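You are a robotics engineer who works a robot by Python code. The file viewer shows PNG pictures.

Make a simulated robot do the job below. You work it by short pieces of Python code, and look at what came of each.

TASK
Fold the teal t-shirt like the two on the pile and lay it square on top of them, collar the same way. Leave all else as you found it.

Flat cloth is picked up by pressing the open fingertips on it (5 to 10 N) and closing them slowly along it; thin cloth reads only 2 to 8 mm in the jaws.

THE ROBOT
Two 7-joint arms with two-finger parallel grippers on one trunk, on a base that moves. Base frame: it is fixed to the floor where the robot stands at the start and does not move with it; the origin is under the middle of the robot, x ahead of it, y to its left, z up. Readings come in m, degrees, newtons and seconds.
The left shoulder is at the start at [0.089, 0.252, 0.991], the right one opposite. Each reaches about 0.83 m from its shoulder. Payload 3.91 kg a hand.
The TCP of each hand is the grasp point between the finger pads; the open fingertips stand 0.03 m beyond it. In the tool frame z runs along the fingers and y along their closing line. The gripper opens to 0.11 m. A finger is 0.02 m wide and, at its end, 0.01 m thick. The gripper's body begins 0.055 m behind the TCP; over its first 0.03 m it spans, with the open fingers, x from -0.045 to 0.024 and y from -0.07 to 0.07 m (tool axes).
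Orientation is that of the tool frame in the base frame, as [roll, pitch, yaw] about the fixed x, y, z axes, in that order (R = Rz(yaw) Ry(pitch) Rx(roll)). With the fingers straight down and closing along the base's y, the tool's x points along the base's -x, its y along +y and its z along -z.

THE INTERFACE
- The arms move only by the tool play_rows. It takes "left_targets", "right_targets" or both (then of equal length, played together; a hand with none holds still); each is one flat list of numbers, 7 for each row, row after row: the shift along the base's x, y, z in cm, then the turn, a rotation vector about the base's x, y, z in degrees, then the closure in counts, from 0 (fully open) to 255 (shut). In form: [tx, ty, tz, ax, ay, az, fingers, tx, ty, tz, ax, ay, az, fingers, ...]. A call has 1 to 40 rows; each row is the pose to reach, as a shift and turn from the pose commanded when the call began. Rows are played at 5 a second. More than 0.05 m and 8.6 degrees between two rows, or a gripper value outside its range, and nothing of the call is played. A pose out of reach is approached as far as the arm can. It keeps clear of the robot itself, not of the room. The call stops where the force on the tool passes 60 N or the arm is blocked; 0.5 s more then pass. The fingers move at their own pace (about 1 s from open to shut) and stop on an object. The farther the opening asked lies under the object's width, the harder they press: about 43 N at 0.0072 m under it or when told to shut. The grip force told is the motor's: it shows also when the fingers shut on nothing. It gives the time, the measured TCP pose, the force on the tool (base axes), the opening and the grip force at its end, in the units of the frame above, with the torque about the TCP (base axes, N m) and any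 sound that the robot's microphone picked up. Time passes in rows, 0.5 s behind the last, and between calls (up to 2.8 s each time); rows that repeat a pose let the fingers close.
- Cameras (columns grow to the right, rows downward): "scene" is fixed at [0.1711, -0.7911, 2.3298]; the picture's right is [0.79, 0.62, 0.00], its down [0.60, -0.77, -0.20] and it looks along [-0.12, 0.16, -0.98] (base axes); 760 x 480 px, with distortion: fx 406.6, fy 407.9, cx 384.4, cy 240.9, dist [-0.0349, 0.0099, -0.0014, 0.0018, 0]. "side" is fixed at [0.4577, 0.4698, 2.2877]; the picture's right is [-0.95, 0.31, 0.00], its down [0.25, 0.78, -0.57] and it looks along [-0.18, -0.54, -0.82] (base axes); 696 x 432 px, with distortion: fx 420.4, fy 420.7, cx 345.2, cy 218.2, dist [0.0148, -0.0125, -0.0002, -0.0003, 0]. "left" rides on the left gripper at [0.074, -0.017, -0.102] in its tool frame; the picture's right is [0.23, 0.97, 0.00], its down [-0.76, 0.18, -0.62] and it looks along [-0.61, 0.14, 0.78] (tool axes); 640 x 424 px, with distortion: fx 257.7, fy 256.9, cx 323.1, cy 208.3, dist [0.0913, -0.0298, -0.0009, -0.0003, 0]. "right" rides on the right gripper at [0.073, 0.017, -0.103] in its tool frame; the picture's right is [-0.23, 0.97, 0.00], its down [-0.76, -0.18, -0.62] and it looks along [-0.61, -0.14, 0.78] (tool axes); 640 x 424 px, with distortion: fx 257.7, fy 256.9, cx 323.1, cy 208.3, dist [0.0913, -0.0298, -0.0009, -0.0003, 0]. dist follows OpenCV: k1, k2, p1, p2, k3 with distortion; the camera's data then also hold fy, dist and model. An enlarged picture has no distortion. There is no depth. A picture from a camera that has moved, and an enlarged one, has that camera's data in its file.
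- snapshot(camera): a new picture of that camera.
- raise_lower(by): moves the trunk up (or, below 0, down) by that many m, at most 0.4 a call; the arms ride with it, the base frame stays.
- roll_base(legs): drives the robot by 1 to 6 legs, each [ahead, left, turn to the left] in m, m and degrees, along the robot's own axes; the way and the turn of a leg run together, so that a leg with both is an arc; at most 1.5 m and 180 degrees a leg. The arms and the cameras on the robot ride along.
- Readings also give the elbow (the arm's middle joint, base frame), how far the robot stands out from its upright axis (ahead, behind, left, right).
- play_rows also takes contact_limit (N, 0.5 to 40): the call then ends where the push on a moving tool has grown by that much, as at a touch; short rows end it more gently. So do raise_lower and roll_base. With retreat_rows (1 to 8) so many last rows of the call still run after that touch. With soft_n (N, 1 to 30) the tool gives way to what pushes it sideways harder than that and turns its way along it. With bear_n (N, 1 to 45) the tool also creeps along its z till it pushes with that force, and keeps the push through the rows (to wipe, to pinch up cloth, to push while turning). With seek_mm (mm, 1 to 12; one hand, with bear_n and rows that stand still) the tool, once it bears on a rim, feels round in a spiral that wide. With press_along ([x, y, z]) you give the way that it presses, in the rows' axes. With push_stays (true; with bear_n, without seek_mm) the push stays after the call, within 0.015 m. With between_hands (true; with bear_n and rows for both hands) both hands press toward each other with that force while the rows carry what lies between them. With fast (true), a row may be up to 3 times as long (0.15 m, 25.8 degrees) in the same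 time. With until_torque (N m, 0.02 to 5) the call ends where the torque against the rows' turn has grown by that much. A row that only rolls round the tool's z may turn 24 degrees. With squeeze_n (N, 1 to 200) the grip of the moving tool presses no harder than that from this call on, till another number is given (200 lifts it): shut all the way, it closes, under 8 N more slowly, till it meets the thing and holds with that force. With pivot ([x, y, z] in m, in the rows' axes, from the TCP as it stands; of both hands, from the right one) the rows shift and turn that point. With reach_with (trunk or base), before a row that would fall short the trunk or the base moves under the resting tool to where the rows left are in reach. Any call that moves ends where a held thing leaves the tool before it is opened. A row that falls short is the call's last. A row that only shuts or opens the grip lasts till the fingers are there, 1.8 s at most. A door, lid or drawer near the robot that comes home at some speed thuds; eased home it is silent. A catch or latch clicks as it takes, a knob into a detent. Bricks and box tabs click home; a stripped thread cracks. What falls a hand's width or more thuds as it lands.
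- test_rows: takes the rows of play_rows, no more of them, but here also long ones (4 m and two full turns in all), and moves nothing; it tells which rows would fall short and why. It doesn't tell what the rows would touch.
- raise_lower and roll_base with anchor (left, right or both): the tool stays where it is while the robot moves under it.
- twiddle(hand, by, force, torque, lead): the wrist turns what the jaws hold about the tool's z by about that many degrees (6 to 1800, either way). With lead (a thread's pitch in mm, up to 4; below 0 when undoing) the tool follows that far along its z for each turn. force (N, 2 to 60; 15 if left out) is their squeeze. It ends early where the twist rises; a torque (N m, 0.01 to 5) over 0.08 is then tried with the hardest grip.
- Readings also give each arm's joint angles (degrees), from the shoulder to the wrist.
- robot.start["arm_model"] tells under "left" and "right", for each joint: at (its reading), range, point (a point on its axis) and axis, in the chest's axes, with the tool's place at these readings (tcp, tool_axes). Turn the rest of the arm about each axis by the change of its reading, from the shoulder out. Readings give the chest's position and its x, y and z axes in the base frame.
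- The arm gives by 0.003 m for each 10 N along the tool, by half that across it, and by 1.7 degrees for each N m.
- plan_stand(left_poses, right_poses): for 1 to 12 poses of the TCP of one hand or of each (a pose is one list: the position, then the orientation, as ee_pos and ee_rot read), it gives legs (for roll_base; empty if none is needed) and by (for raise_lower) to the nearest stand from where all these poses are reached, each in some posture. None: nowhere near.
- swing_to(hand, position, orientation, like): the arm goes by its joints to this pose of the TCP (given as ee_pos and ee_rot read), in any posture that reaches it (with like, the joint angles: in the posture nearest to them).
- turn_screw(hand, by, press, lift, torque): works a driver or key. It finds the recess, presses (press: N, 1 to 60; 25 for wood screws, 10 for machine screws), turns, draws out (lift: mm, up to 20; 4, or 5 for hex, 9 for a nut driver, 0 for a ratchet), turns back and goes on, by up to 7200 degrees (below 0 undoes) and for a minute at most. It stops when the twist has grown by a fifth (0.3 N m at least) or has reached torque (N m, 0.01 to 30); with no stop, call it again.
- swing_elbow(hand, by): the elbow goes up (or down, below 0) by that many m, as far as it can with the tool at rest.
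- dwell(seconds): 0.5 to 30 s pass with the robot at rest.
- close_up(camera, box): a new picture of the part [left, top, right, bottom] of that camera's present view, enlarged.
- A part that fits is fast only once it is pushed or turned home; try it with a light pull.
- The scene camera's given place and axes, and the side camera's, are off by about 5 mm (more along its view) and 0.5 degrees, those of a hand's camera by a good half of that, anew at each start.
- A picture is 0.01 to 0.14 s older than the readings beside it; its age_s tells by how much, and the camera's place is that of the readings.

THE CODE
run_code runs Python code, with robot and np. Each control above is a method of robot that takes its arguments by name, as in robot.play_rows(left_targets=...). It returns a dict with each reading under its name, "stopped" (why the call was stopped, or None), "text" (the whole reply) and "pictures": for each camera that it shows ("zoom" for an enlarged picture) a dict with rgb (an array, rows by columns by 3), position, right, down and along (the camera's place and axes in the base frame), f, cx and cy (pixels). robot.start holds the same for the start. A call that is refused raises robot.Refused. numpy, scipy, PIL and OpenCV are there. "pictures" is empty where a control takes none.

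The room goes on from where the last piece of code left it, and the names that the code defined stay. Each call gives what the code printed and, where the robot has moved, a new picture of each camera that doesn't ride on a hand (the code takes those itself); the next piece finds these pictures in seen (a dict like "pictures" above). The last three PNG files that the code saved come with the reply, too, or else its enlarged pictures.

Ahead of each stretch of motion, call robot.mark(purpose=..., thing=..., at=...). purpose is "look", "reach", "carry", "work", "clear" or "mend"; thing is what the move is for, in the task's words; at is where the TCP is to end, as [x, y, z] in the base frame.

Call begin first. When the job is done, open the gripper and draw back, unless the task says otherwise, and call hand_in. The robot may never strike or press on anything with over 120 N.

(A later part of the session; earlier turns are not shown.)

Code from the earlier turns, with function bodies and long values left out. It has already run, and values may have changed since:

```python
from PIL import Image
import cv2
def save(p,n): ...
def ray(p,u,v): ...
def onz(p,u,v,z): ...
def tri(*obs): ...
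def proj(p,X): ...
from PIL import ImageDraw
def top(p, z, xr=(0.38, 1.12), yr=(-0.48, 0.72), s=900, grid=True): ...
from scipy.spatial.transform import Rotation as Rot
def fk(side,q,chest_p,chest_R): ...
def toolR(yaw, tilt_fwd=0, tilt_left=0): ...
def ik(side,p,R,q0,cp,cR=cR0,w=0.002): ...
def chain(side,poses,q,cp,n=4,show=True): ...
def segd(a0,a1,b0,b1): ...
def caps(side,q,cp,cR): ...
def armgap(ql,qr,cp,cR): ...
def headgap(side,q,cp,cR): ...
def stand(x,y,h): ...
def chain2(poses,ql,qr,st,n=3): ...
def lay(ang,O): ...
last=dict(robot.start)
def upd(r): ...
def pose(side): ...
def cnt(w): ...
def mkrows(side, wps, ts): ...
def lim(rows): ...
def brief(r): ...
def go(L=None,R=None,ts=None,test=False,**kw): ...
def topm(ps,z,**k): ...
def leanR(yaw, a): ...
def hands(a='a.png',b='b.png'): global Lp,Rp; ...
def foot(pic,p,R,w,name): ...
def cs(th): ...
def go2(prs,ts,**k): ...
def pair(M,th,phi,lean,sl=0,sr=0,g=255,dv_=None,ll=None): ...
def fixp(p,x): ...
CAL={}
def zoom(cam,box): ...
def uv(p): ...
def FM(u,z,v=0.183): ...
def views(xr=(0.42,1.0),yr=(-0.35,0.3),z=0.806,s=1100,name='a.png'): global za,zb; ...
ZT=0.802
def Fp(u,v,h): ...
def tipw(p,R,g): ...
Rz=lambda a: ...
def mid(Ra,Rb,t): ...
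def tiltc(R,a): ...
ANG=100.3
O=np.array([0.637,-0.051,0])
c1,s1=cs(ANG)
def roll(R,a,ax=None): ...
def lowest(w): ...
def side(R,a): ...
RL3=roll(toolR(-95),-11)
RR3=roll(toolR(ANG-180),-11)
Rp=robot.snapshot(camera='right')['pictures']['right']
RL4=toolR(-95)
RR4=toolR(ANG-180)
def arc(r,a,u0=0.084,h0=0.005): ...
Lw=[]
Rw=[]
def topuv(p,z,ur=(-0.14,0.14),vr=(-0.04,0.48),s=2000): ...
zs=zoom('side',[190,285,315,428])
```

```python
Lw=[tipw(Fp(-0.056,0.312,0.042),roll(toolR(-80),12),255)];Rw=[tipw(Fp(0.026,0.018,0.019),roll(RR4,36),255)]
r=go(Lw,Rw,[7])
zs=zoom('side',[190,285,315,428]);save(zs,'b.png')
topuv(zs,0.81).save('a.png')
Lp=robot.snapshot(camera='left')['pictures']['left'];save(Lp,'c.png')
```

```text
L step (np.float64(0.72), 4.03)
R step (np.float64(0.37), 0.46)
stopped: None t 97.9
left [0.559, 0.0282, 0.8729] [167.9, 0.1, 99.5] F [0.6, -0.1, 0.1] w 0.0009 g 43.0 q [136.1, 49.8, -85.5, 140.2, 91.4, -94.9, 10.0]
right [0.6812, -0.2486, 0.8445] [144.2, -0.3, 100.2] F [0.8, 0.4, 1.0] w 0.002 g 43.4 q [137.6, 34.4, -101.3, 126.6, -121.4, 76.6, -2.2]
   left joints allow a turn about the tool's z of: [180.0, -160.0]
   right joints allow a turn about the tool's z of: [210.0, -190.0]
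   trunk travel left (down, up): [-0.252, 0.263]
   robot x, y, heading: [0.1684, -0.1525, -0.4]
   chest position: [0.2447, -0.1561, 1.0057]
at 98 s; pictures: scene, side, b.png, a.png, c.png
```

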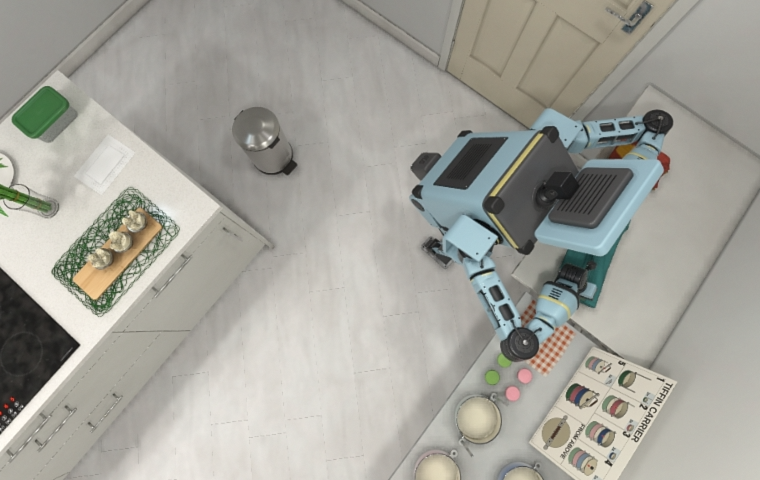

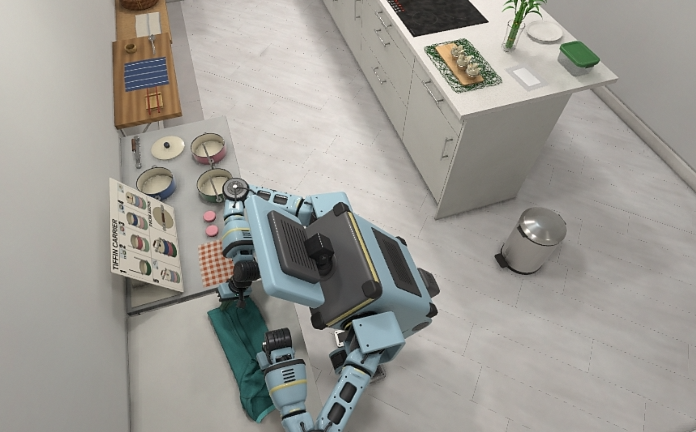

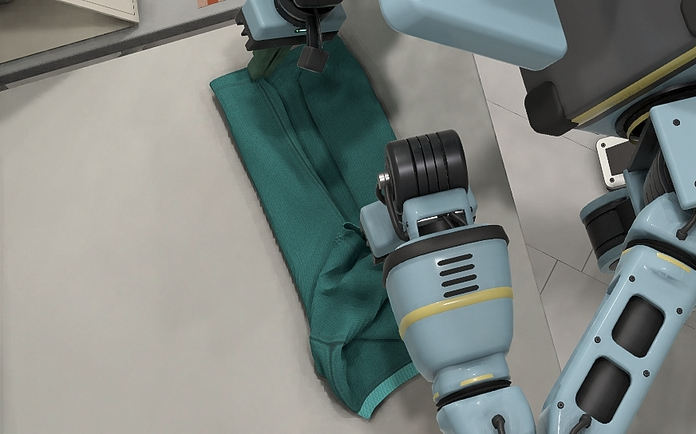

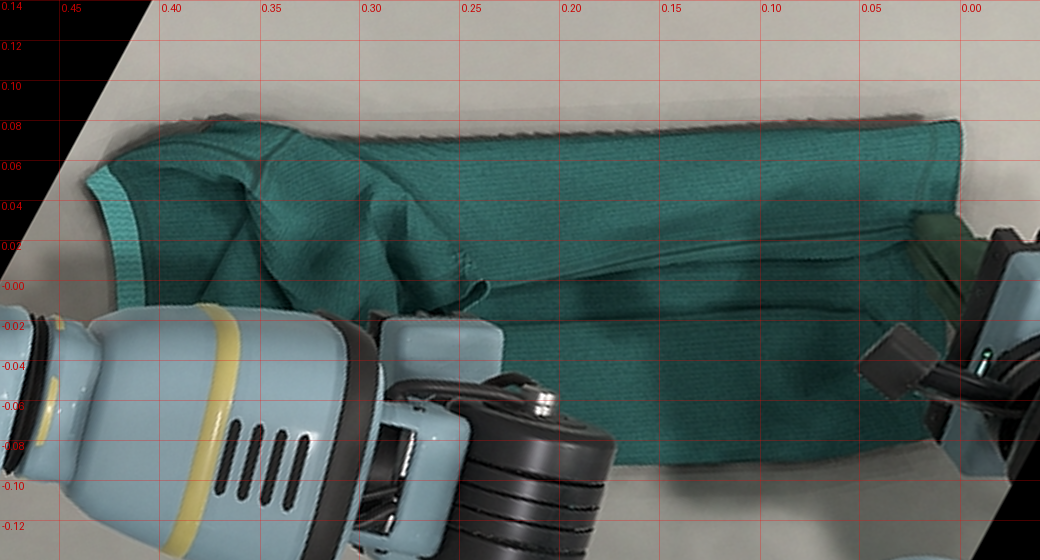

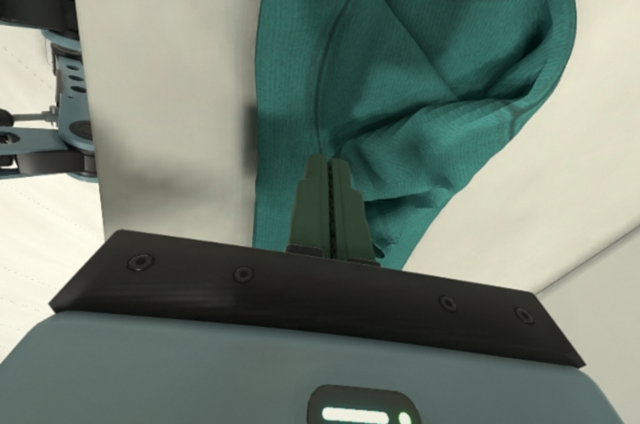

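```python
pl,Rl=pose('left');pr,Rr=pose('right')
Lw=[tipw(Fp(-0.036,0.314,0.022),Rl,255),tipw(Fp(-0.04,0.314,0.024),Rl,cnt(0.03)),tipw(Fp(-0.048,0.318,0.06),Rl,cnt(0.04)),tipw(Fp(-0.01,0.33,0.12),toolR(-80),cnt(0.04))]
Rw=[tipw(Fp(0.029,0.018,0.015),Rr,255),tipw(Fp(0.022,0.018,0.024),Rr,cnt(0.025)),tipw(Fp(-0.005,0.018,0.055),roll(Rr,-12),cnt(0.04)),tipw(Fp(-0.05,0.015,0.09),toolR(-62),cnt(0.04))]
robot.mark(purpose='clear',thing='teal t-shirt',at=Lw[-1][0].tolist())
r=go(Lw,Rw,[4,8,12,18])
hands('b.png','c.png')
zs=zoom('side',[190,285,315,428])
a=topuv(zs,0.81,s=1500);b=topuv(Lp,0.812,s=1500);o=Image.new('RGB',(a.width,a.height*2));o.paste(a,(0,0));o.paste(b,(0,a.height));o.save('a.png')
```

```text
L step (np.float64(1.72), 2.92)
R step (np.float64(1.19), 6.78)
stopped: None t 102.2
left [0.6059, 0.0565, 0.9519] [180.0, 0.0, 99.8] F [-0.4, -0.5, -0.2] w 0.0403 g 0.1 q [141.7, 49.7, -80.4, 118.7, 109.5, -103.5, -7.6]
right [0.6244, -0.2609, 0.9233] [179.9, 0.3, 118.4] F [0.2, -0.8, 0.2] w 0.0402 g 0.1 q [145.4, 31.5, -91.1, 111.4, -71.7, 92.5, -38.6]
   left joints allow a turn about the tool's z of: [160.0, -180.0]
   right joints allow a turn about the tool's z of: [220.0, -130.0]
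   trunk travel left (down, up): [-0.252, 0.263]
   robot x, y, heading: [0.1684, -0.1525, -0.4]
   chest position: [0.2447, -0.1553, 1.0039]
at 102 s; pictures: scene, side, b.png, c.png, a.png
```

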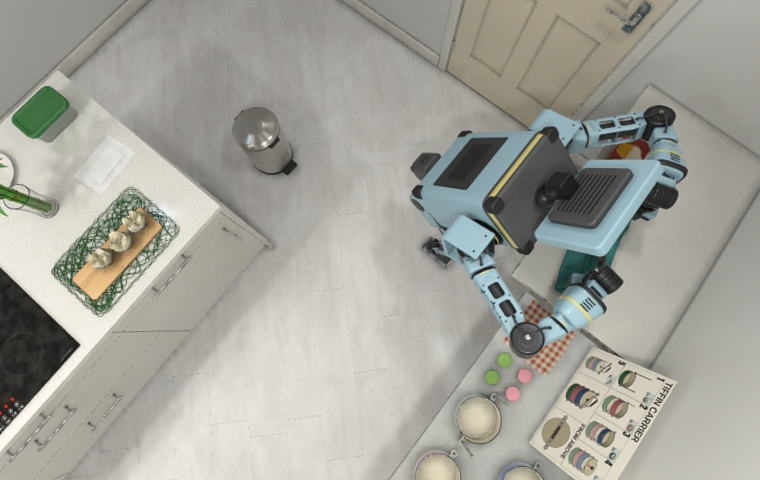

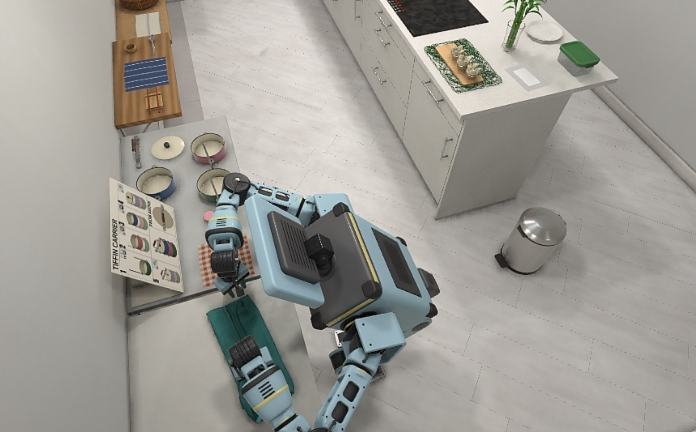

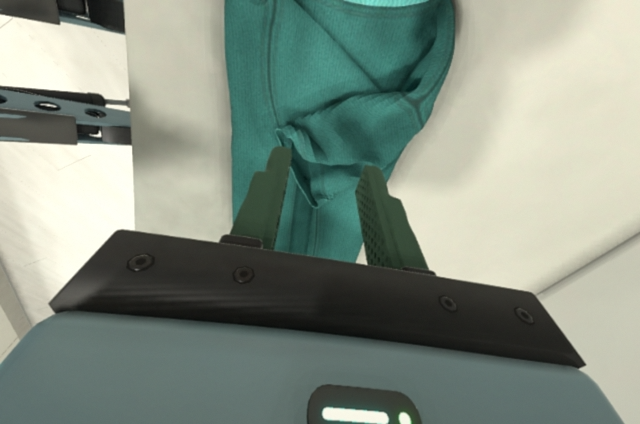

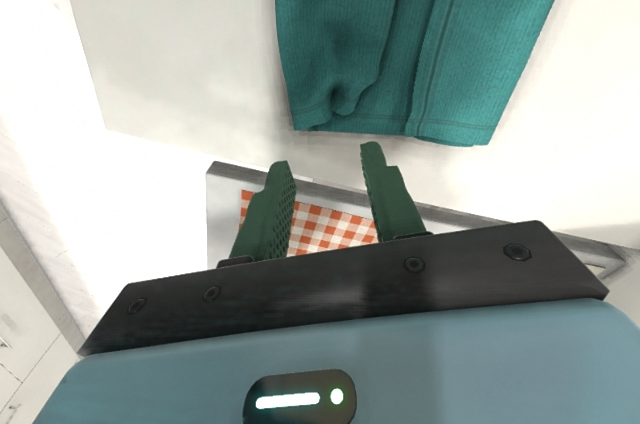

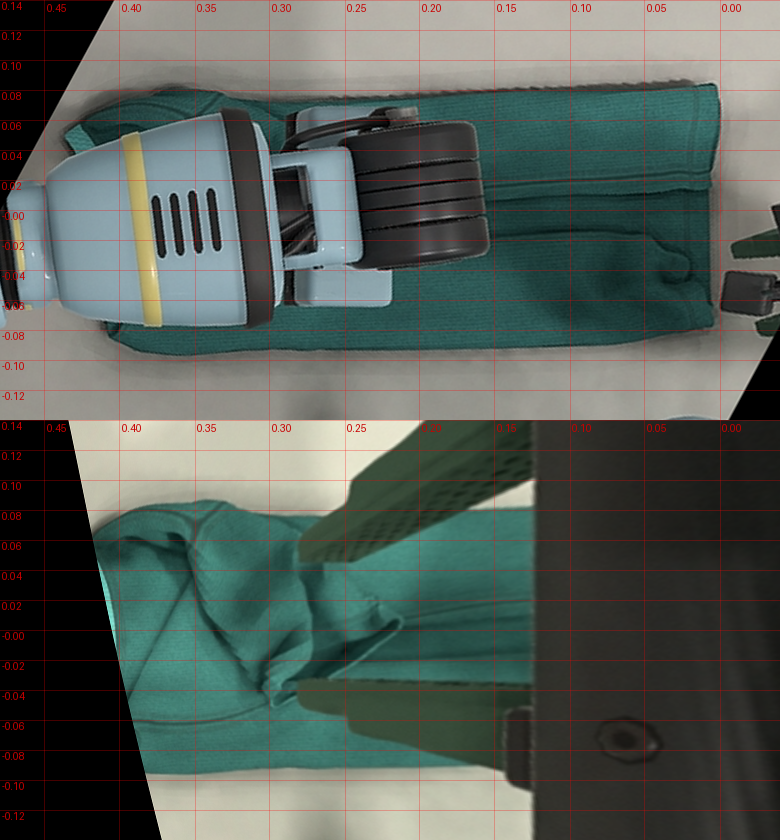

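```python
zl=zoom('left',[240,0,480,220]);save(zl,'a.png')
zs2=zoom('side',[225,375,285,428]);save(zs2,'b.png')
zc=zoom('scene',[595,205,655,265]);save(zc,'c.png')
```

```text
at 102 s; pictures: a.png, b.png, c.png
```

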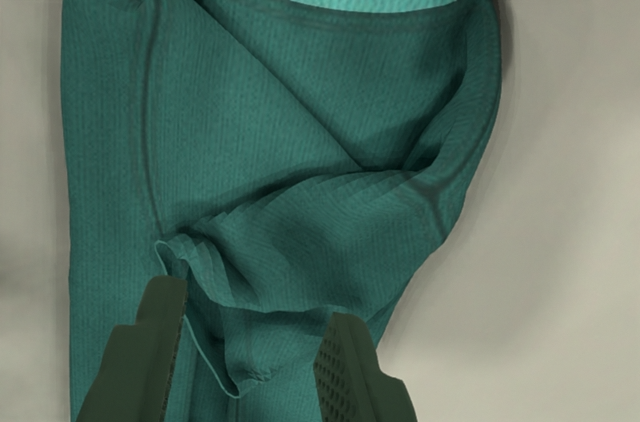

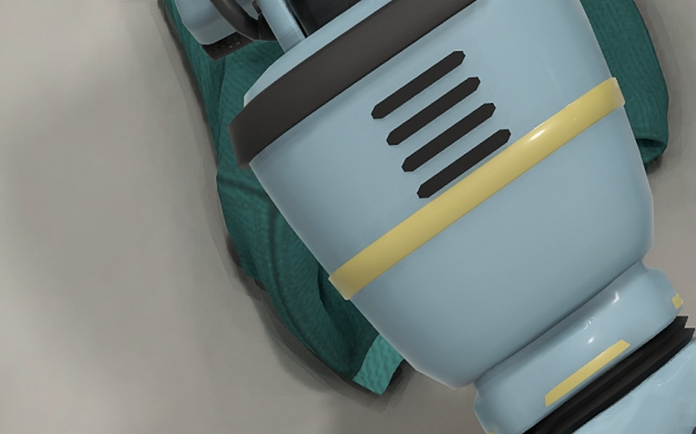

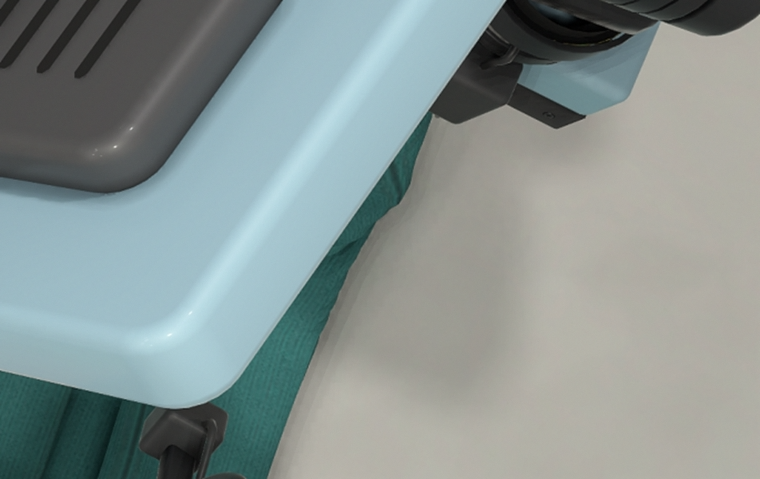

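```python
for a,b in(((444,238),(220,176)),((432,188),(250,205))):
    X,e=tri((zl,*a),(zs2,*b));print(X,e,uv(X))
X,e=tri((zl,444,238),(zc,399,203));print(X,e,uv(X))
for z in(0.82,0.835):print([uv(onz(zl,*q,z)) for q in((432,188),(160,243),(236,395),(330,180),(470,100))])
```

```text
[0.688  0.0801 0.8373] [0.0011, 0.0011] [0.0737 0.3398]
[0.6817 0.0903 0.8137] [0.001, 0.001] [0.0693 0.351 ]
[0.6899 0.0778 0.8322] [0.001, 0.001] [0.0751 0.3373]
[array([0.0664, 0.3533]), array([-0.0479,  0.3018]), array([0.0058, 0.2203]), array([0.0214, 0.3466]), array([0.0664, 0.3882])]
[array([0.0605, 0.3565]), array([-0.0466,  0.3082]), array([0.0037, 0.2319]), array([0.0183, 0.3502]), array([0.0605, 0.3892])]
at 102 s; pictures: none, as the robot has not moved
```

```python
topuv(Rp,0.808,vr=(-0.04,0.2),s=3000).save('a.png')
def sideR(R,a): return Rot.from_rotvec(s1*np.radians(a)).as_matrix()@R
RL5=sideR(toolR(ANG-270),3);RR5=sideR(roll(toolR(ANG-90),16),4);w5=cnt(0.032)
print(RL5[:,2],RR5[:,2],RL5[:,0])
tL5=Fp(0.066,0.016,0.004);tR5=Fp(-0.058,0.02,0.006)
Lw=[tipw(Fp(0.06,0.19,0.11),toolR(-125),w5),tipw(tL5+[0,0,0.03],RL5,w5),tipw(tL5,RL5,w5),tipw(Fp(0.066,0.12,0.155),RL5,w5)]
Rw=[tipw(tR5+[-0.01,-0.01,0.07],roll(toolR(-20),10),w5),tipw(tR5+[0,0,0.03],RR5,w5),tipw(tR5,RR5,w5),tipw(Fp(-0.058,0.12,0.155),RR5,w5)]
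go(Lw,Rw,[9,18,21,29],test=True)
```

```text
[-0.0094  0.0515 -0.9986] [ 0.2592  0.1153 -0.9589] [0.9839 0.1788 0.    ]
L step (np.float64(3.37), 6.58)
R step (np.float64(3.29), 6.34)
every row is in reach
at 102 s; pictures: scene, side, a.png
```

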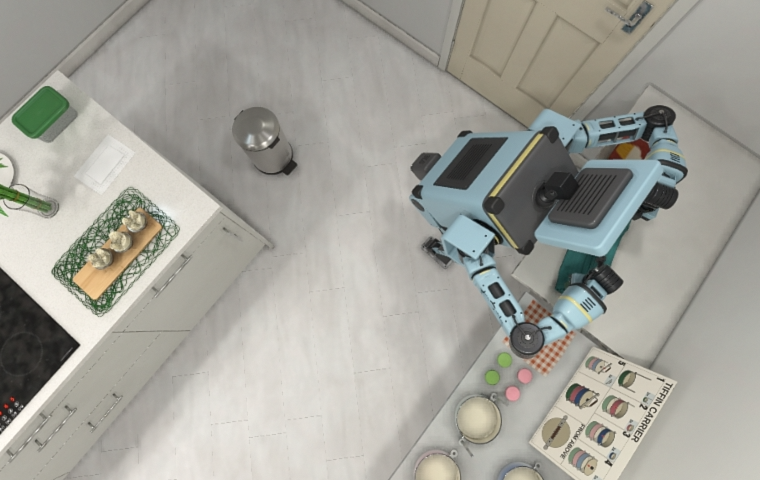

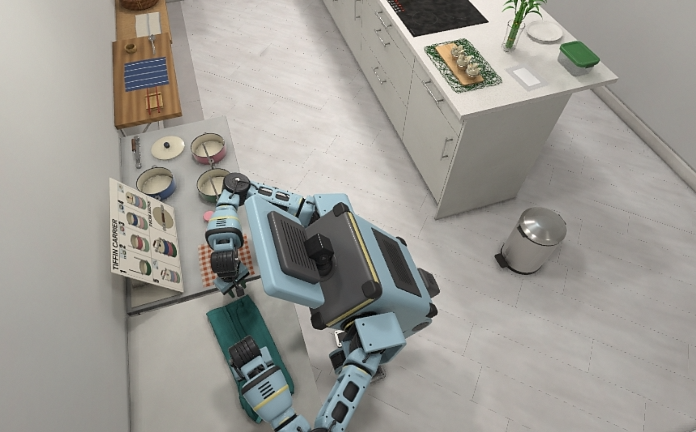

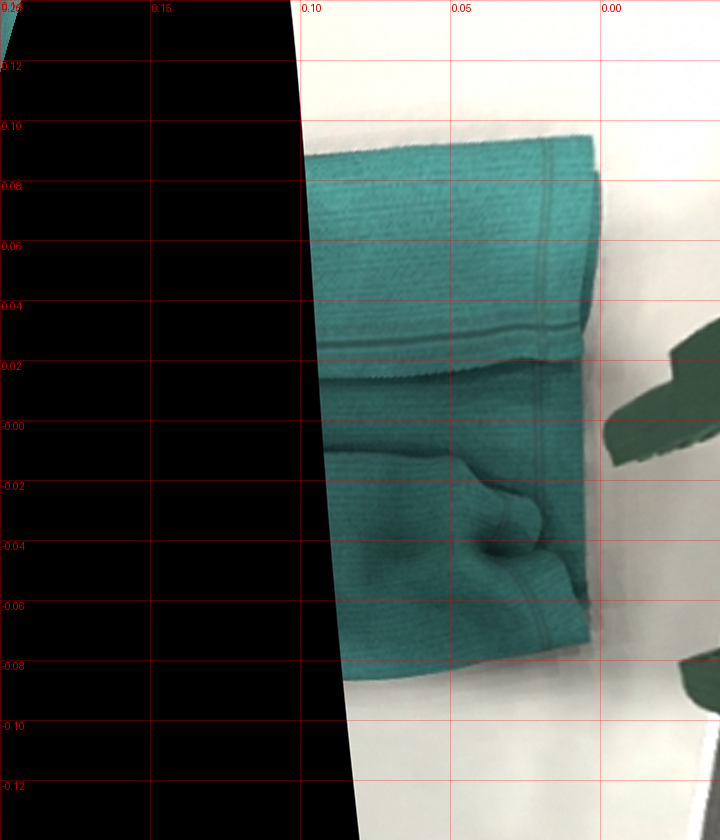

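```python
tL5=Fp(0.068,0.015,0.004);tR5=Fp(-0.058,0.019,0.006)
Lw=[tipw(Fp(0.06,0.19,0.11),toolR(-125),w5),tipw(tL5+[0,0,0.03],RL5,w5)]
Rw=[tipw(tR5+[-0.01,-0.01,0.07],roll(toolR(-20),10),w5),tipw(tR5+[0,0,0.03],RR5,w5)]
def chest():
    return np.array(last['chest position']),np.array(last['chest axes']).T
def simgap(Lw,Rw,ts):
    cp,cR=chest();ql=np.array(last['left_joint angles']);qr=np.array(last['right_joint angles'])
    rl=mkrows('left',Lw,ts);rr=mkrows('right',Rw,ts);pl,Rl=pose('left');pr,Rr=pose('right');out=[]
    for a,b in zip(rl[1::2],rr[1::2]):
        ql=ik('left',pl+a[:3]/100,Rot.from_rotvec(np.radians(a[3:6])).as_matrix()@Rl,ql,cp,cR)[0]
        qr=ik('right',pr+b[:3]/100,Rot.from_rotvec(np.radians(b[3:6])).as_matrix()@Rr,qr,cp,cR)[0]
        g=armgap(ql,qr,cp,cR);out.append((round(float(g[0]),3),g[1],g[2]))
    print(out)
simgap(Lw,Rw,[9,18])
```

```text
[(0.171, 5, 6), (0.166, 5, 6), (0.144, 5, 5), (0.117, 5, 5), (0.095, 5, 5), (0.072, 5, 5), (0.061, 5, 5), (0.064, 5, 5), (0.068, 5, 5)]
at 102 s; pictures: none, as the robot has not moved
```

```python
robot.mark(purpose='reach',thing='teal t-shirt hem',at=tipw(tL5,RL5,0)[0].tolist())
r=go(Lw,Rw,[9,18])
hands('a.png','b.png')
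foot(Lp,tipw(tL5+[0,0,0.005],RL5,0)[0],RL5,0.032,'a1.png');foot(Rp,tipw(tR5+[0,0,0.005],RR5,0)[0],RR5,0.032,'a2.png')
o=Image.new('RGB',(1400,460));o.paste(Image.open('a1.png'),(0,0));o.paste(Image.open('a2.png'),(700,0));o.save('a.png')
zs=zoom('side',[190,285,315,428]);topuv(zs,0.81).save('b.png');save(zs,'c.png')
```

```text
L step (np.float64(2.87), 6.58)
R step (np.float64(0.64), 6.34)
stopped: None t 106.3
left [0.7428, -0.2436, 0.8678] [-177.2, -0.2, 10.7] F [-0.8, -0.1, 0.0] w 0.0324 g 0.0 q [131.5, -9.7, -86.0, 53.5, 91.5, -98.4, -105.6]
right [0.6077, -0.2642, 0.8646] [175.6, 15.8, -171.0] F [-0.6, 0.1, 0.5] w 0.0313 g 0.0 q [137.4, 38.7, -91.0, 129.5, -94.4, 82.4, -98.2]
   left joints allow a turn about the tool's z of: [60.0, -270.0]
   right joints allow a turn about the tool's z of: [270.0, -70.0]
   trunk travel left (down, up): [-0.252, 0.263]
   robot x, y, heading: [0.1684, -0.1526, -0.4]
   chest position: [0.2441, -0.1567, 1.0044]
at 106 s; pictures: scene, side, a.png, b.png, c.png
```

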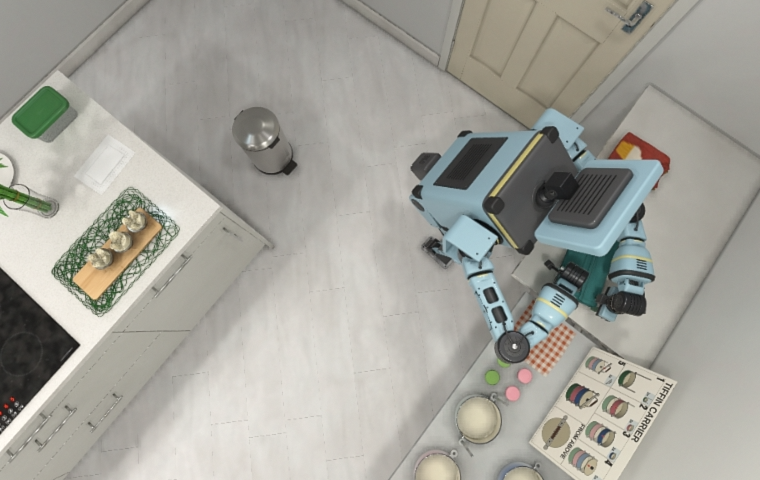

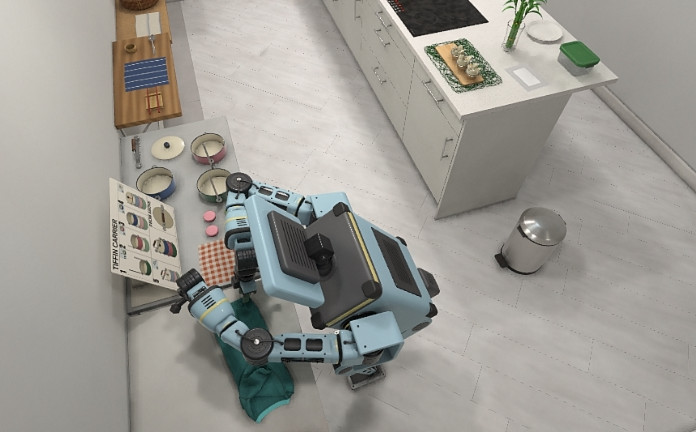

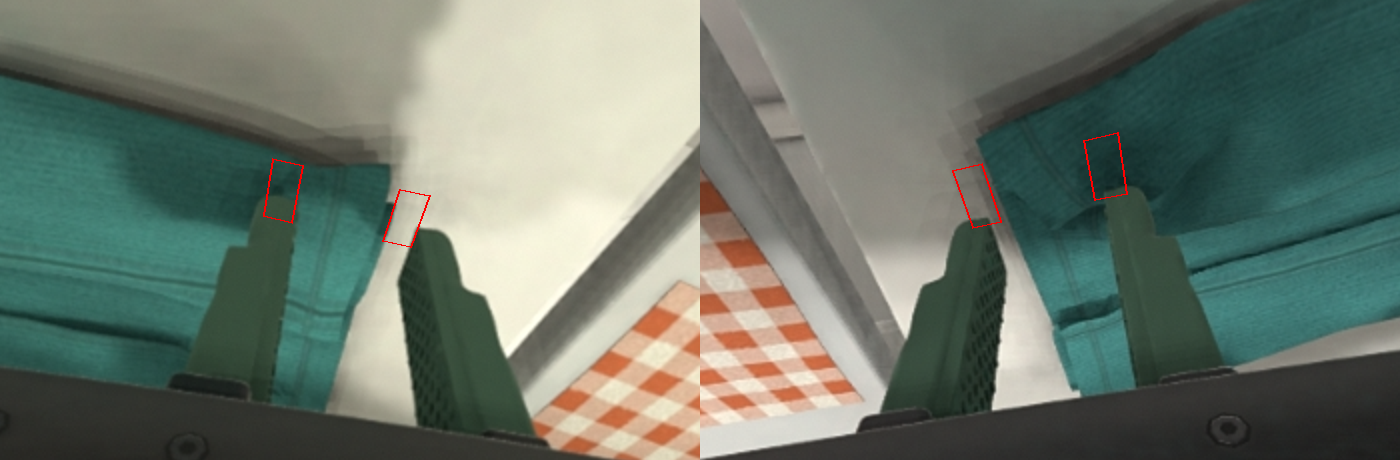

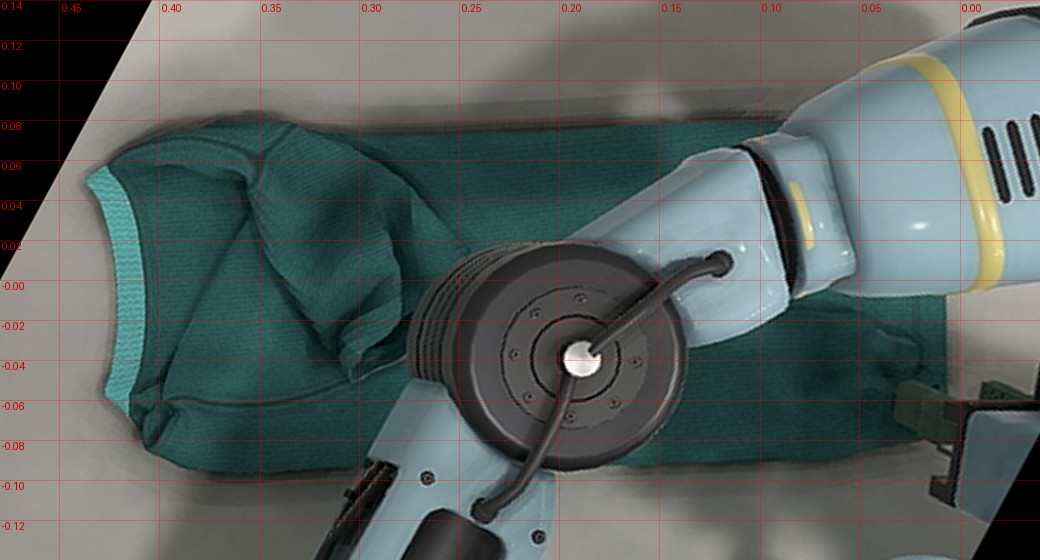

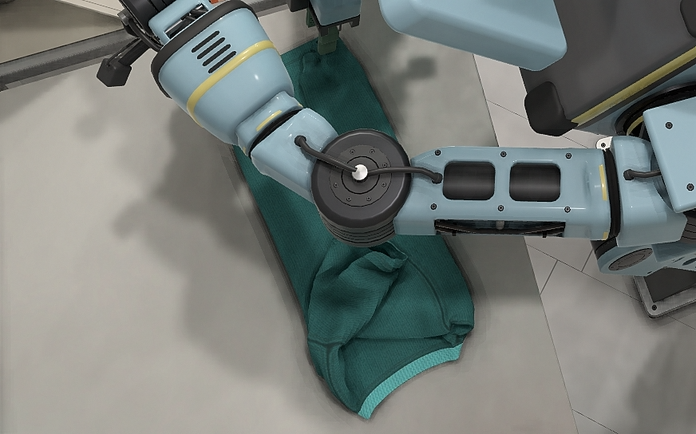

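```python
tL5=Fp(0.068,0.016,0.005);tR5=Fp(-0.058,0.022,0.007)
r=go([tipw(tL5,RL5,w5)]*2,[tipw(tR5,RR5,w5)]*2,[3,7],bear_n=6,press_along=[0,0,-1])
pl,Rl=pose('left');pr,Rr=pose('right')
if last['left_contact_force'][2]>3.5 and last['right_contact_force'][2]>3.5:
    r=go([(pl+0.011*c1,Rl,255)]*2,[(pr+0.011*c1,Rr,255)]*2,[8,10],bear_n=6,press_along=[0,0,-1])
zl3=zoom('left',[200,60,460,230]);save(zl3,'a.png')
zr3=zoom('right',[200,60,460,230]);save(zr3,'b.png')
```

```text
L step (np.float64(1.49), 0.24)
R step (np.float64(1.31), 0.14)
stopped: None t 107.9
left [0.7415, -0.239, 0.8325] [-176.6, 0.0, 10.2] F [1.7, -0.6, 7.7] w 0.0324 g 0.1 q [128.0, -9.0, -87.2, 55.2, 89.3, -96.5, -105.3]
right [0.6088, -0.2601, 0.8339] [176.1, 16.4, -171.0] F [0.4, -0.4, 5.2] w 0.0313 g 0.1 q [133.9, 37.6, -93.5, 130.0, -100.2, 81.2, -96.2]
   left joints allow a turn about the tool's z of: [60.0, -270.0]
   right joints allow a turn about the tool's z of: [280.0, -70.0]
   trunk travel left (down, up): [-0.252, 0.263]
   robot x, y, heading: [0.1684, -0.1525, -0.4]
   chest position: [0.2445, -0.1561, 1.0044]
L step (np.float64(0.2), 0.0)
R step (np.float64(0.2), 0.0)
stopped: None t 115.6
left [0.738, -0.2314, 0.8344] [-176.6, 0.3, 10.2] F [-0.8, -1.1, 6.3] w 0.0028 g 43.2 q [127.8, -6.7, -86.7, 58.6, 89.3, -96.9, -104.2]
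right [0.6055, -0.249, 0.8346] [176.0, 16.1, -171.1] F [0.0, -0.1, 4.8] w 0.0029 g 21.6 q [133.7, 35.7, -93.0, 129.4, -100.1, 81.6, -94.8]
   left joints allow a turn about the tool's z of: [60.0, -270.0]
   right joints allow a turn about the tool's z of: [270.0, -80.0]
   trunk travel left (down, up): [-0.252, 0.263]
   robot x, y, heading: [0.1684, -0.1525, -0.4]
   chest position: [0.2445, -0.1561, 1.0044]
at 116 s; pictures: scene, side, a.png, b.png
```

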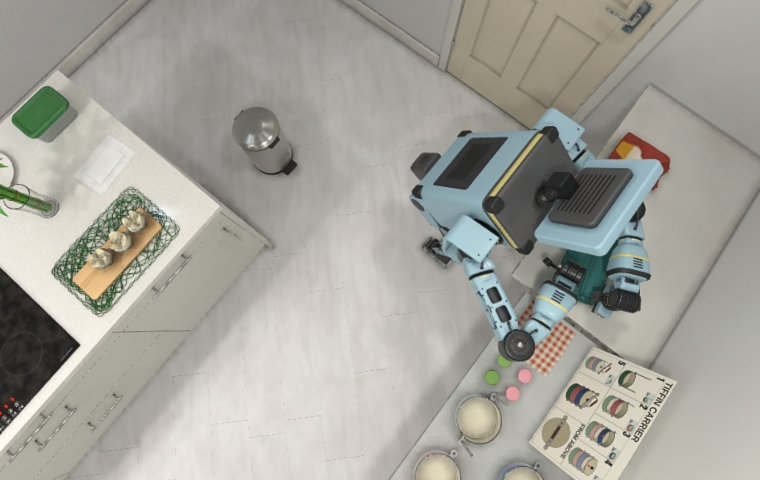

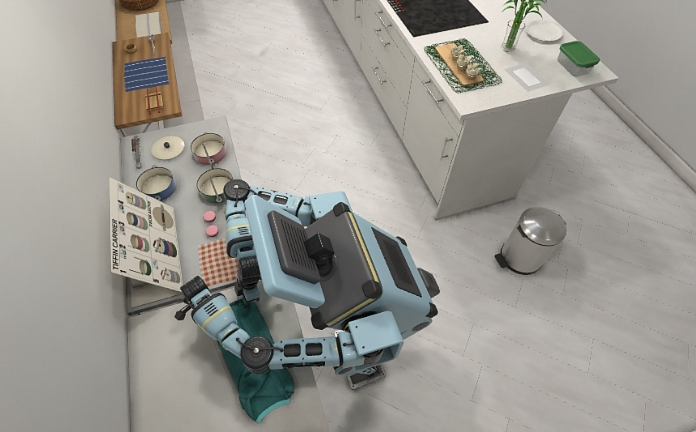

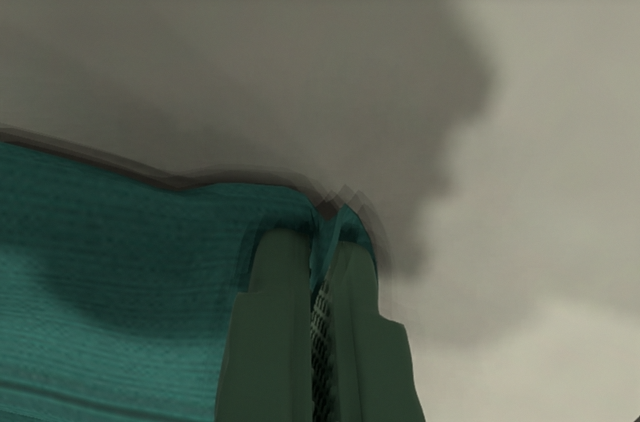

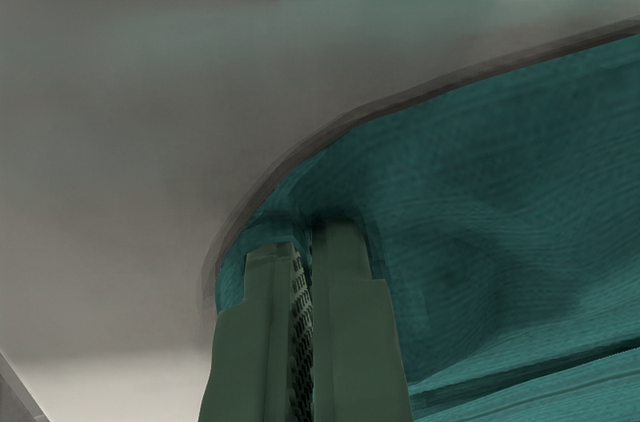

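```python
pl,Rl5=pose('left');pr,Rr5=pose('right')
ul,vl=uv(pl+0.03*Rl5[:,2]);ur,vr=uv(pr+0.03*Rr5[:,2]);print(ul,vl,ur,vr)
robot.mark(purpose='work',thing='teal t-shirt hem',at=Fp(0.066,0.40,0.06).tolist())
r=go([tipw(Fp(ul,0.048,0.06),Rl5,255)],[tipw(Fp(ur,0.052,0.06),Rr5,255)],[5])
hands('a.png','b.png')
zc=zoom('scene',[545,235,645,325]);save(zc,'c.png')
```

```text
0.06696277230698164 0.026227577599181345 -0.05804739173599326 0.032712334892715716
L step (np.float64(1.82), 0.0)
R step (np.float64(1.76), 0.0)
stopped: None t 117.0
left [0.7354, -0.2048, 0.8889] [-176.5, 0.2, 10.3] F [0.0, -0.1, 0.0] w 0.0028 g 42.2 q [131.9, -2.6, -82.8, 63.1, 91.5, -102.2, -103.3]
right [0.6032, -0.2294, 0.8896] [175.9, 15.9, -171.0] F [0.0, -0.4, -0.6] w 0.0029 g 21.9 q [138.6, 31.8, -87.3, 126.4, -91.5, 85.8, -94.4]
   left joints allow a turn about the tool's z of: [60.0, -270.0]
   right joints allow a turn about the tool's z of: [260.0, -70.0]
   trunk travel left (down, up): [-0.252, 0.263]
   robot x, y, heading: [0.1684, -0.1525, -0.4]
   chest position: [0.2451, -0.1562, 1.004]
at 117 s; pictures: scene, side, a.png, b.png, c.png
```

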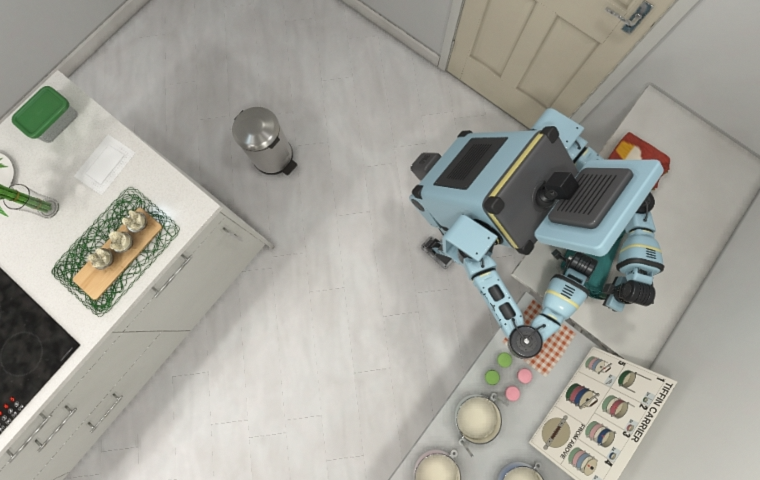

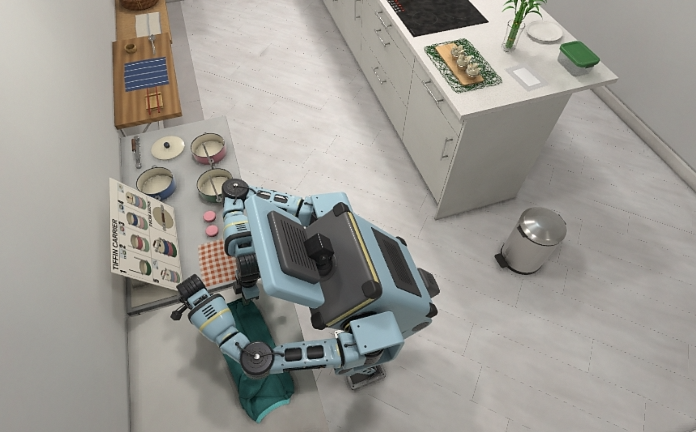

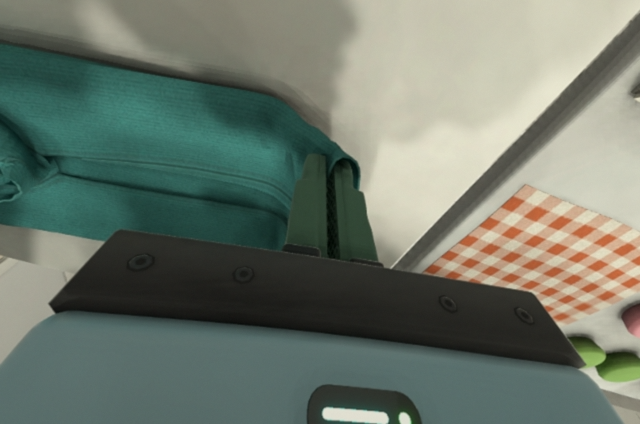

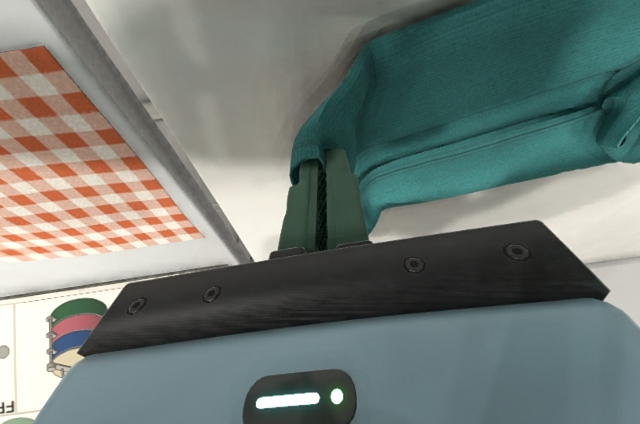

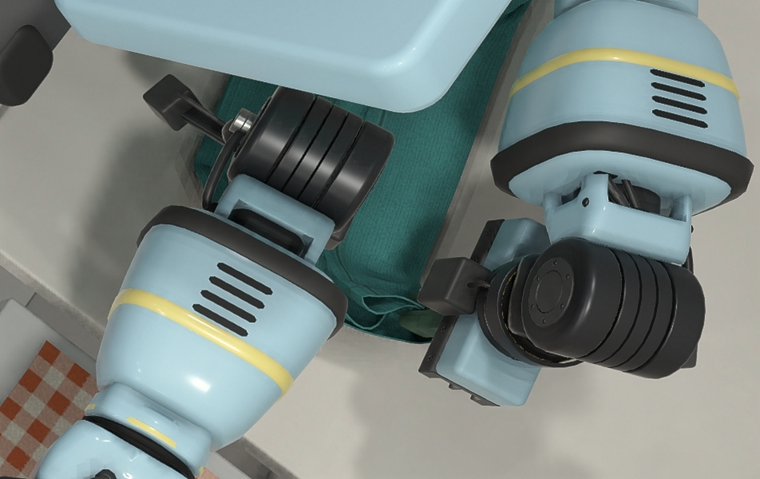

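```python
SC=fixp(seen['scene'],CAL['scene'])
for q in((447,72),(500,104),(545,133),(400,42)): print('floor line',onz(SC,*q,0.0))
print('table corner',onz(SC,650,85,0.802),onz(SC,755,158,0.802))
def ony(p,u,v,y):
    o,d=ray(p,u,v);return o+d*(y-o[1])/d[1]
for y in(0.70,0.75,0.8): print(y,ony(SC,608,9,y),ony(SC,636,22,y),ony(SC,645,8,y))
zc=zoom('scene',[560,0,760,130]);save(zc,'a.png')
```

```text
floor line [-0.4907  0.7257  0.    ]
floor line [-0.0934  0.7542  0.    ]
floor line [0.2407 0.7685 0.    ]
floor line [-0.8633  0.7105  0.    ]
table corner [0.4458 0.7017 0.802 ] [0.959 0.691 0.802]
0.7 [0.1151 0.7    0.9913] [0.2302 0.7    1.0087] [0.2227 0.7    1.0737]
0.75 [0.1132 0.75   0.9464] [0.2321 0.75   0.9643] [0.2244 0.75   1.0315]
0.8 [0.1112 0.8    0.9015] [0.2341 0.8    0.92  ] [0.2261 0.8    0.9893]
at 117 s; pictures: a.png
```

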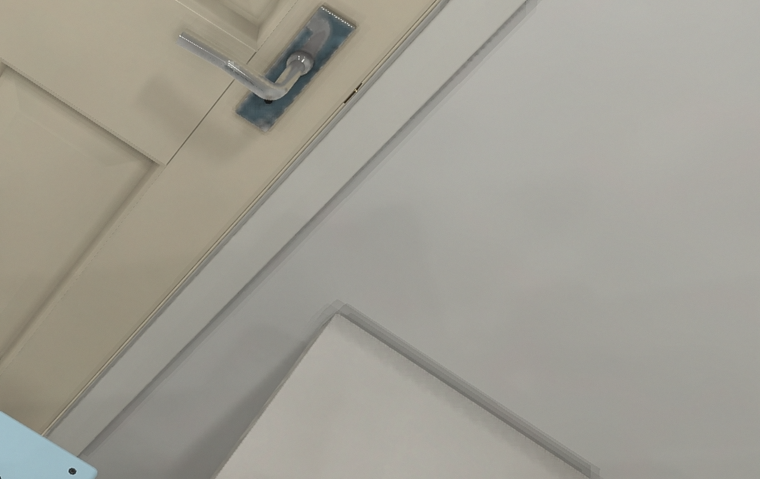

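```python
Lw=[tipw(Fp(ul,0.105,0.142),Rl5,255)];Rw=[tipw(Fp(ur,0.108,0.14),Rr5,255)]
r=go(Lw,Rw,[6])
h=np.radians(last['robot x, y, heading'][2]);d=0.22*c1
leg=[d[0]*np.cos(h)+d[1]*np.sin(h),-d[0]*np.sin(h)+d[1]*np.cos(h),0]
r=upd(robot.roll_base(legs=[leg]));brief(r)
for s in('left','right'):
    p,R=pose(s);print(s,uv(p+0.03*R[:,2]),(p+0.03*R[:,2])[2]-ZT,last[s+'_elbow'])
views();hands('b.png','c.png')
```

```text
L step (np.float64(2.4), 0.04)
R step (np.float64(2.37), 0.06)
stopped: None t 118.9
left [0.7223, -0.1569, 0.975] [-176.5, 0.3, 10.3] F [0.4, -1.1, -0.3] w 0.0028 g 43.6 q [143.9, 5.2, -86.0, 69.4, 104.3, -104.8, -103.3]
right [0.5904, -0.1766, 0.9712] [176.0, 15.8, -171.0] F [-0.2, 0.0, 0.2] w 0.0029 g 21.9 q [147.3, 21.6, -81.3, 117.0, -80.6, 90.6, -92.6]
   left joints allow a turn about the tool's z of: [70.0, -290.0]
   right joints allow a turn about the tool's z of: [270.0, -80.0]
   trunk travel left (down, up): [-0.252, 0.263]
   robot x, y, heading: [0.1684, -0.1525, -0.4]
   chest position: [0.2452, -0.1562, 1.0035]
stopped: None t 121.8
left [0.6821, 0.0471, 0.974] [-177.0, -0.1, 9.7] F [0.3, 0.0, -0.2] w 0.0028 g 43.1 q [143.9, 5.5, -85.8, 70.0, 104.1, -104.4, -103.1]
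right [0.5505, 0.0287, 0.9708] [176.4, 16.1, -171.3] F [-0.5, 0.0, -0.4] w 0.0029 g 21.2 q [147.5, 21.4, -81.4, 117.1, -80.8, 90.7, -92.4]
   trunk travel left (down, up): [-0.251, 0.263]
   robot x, y, heading: [0.1335, 0.0523, -0.6]
   chest position: [0.2057, 0.0538, 1.0047]
left [0.062 0.31 ] 0.14204115958734398 [0.5403, 0.3046, 1.0975]
right [-0.0625  0.3155] 0.14003350172102036 [0.5128, -0.2964, 1.1114]
at 122 s; pictures: scene, side, a.png, b.png, c.png
```

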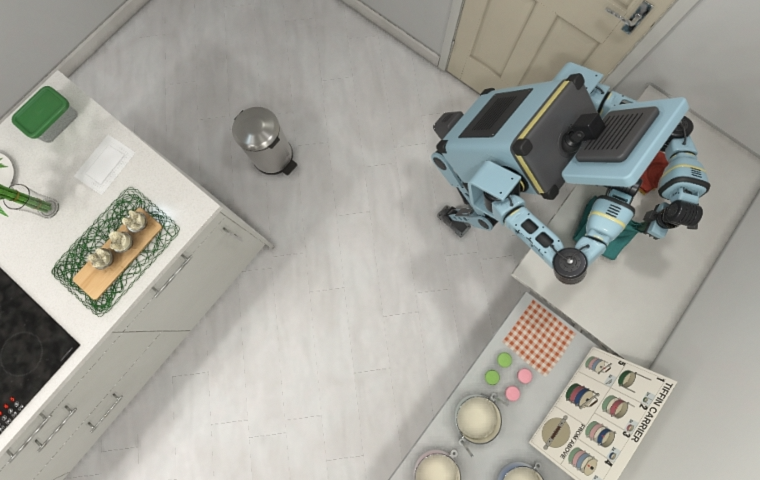

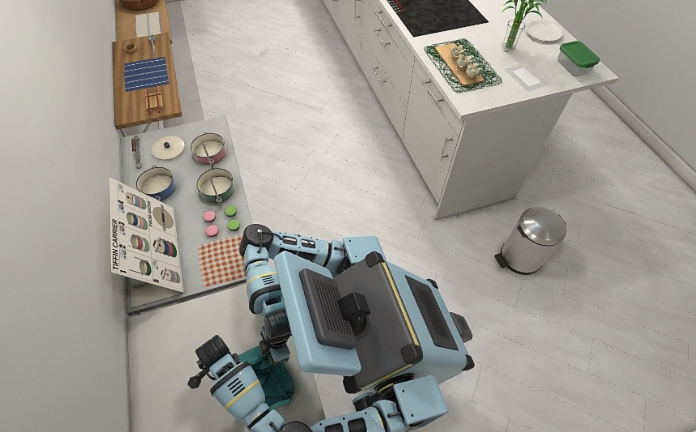

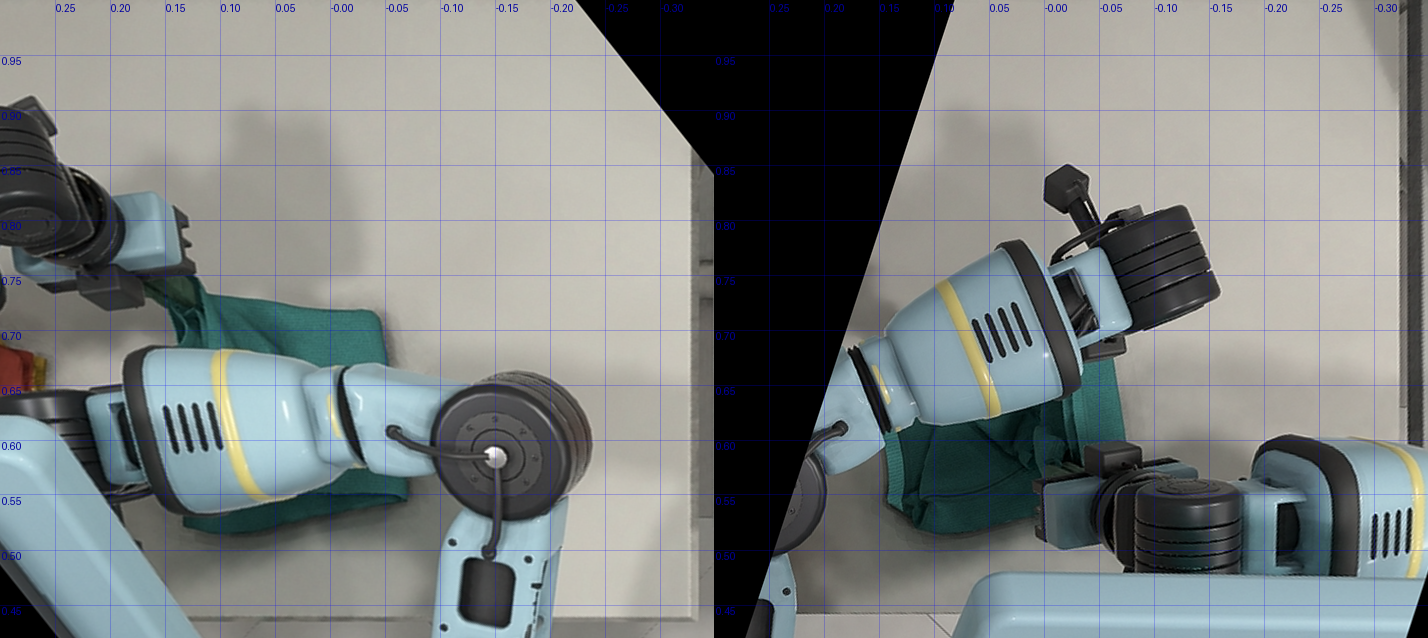

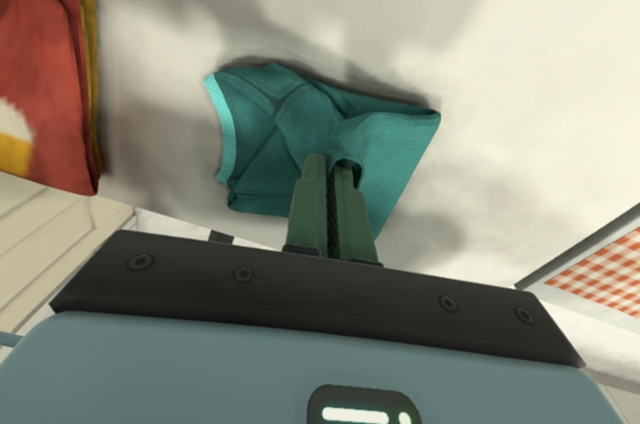

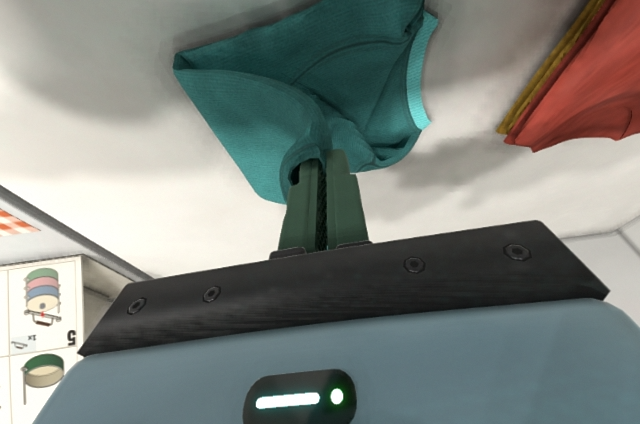

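```python
print('fold far',uv(onz(Lp,440,113,0.812)),'fold near',uv(onz(Rp,174,65,0.812)))
print('neck far',uv(onz(Lp,205,82,0.805)),uv(onz(Rp,431,123,0.805)),'neck near',uv(onz(Lp,217,178,0.805)),uv(onz(Rp,438,20,0.805)))
print('shoulder near',uv(onz(Lp,228,207,0.81)))
RL6=sideR(roll(toolR(ANG-270),-6),-25);RR6=sideR(roll(toolR(ANG-90),10),-22)
print(RL6[:,2],RR6[:,2])
Lw=[tipw(Fp(0.061,0.36,0.095),mid(Rl5,RL6,.6),255),tipw(Fp(0.060,0.385,0.045),RL6,255),tipw(Fp(0.060,0.39,0.015),RL6,255)]
Rw=[tipw(Fp(-0.066,0.363,0.09),mid(Rr5,RR6,.6),255),tipw(Fp(-0.068,0.388,0.035),RR6,255),tipw(Fp(-0.068,0.39,0.012),RR6,255)]
go(Lw,Rw,[5,10,13],test=True);simgap(Lw,Rw,[5,10,13])
```

```text
fold far [0.0762 0.2032] fold near [-0.0871  0.2138]
neck far [0.048  0.4321] [0.0482 0.4374] neck near [-0.0616  0.4252] [-0.0562  0.4306]
shoulder near [-0.1009  0.4104]
[-0.0277 -0.4322 -0.9013] [ 0.2368 -0.3319 -0.9131]
L step (np.float64(1.98), 4.45)
R step (np.float64(1.95), 4.06)
every row is in reach
[(0.067, 5, 5), (0.069, 5, 5), (0.07, 5, 5), (0.07, 5, 5), (0.07, 5, 5), (0.07, 5, 5)]
at 122 s; pictures: scene, side
```

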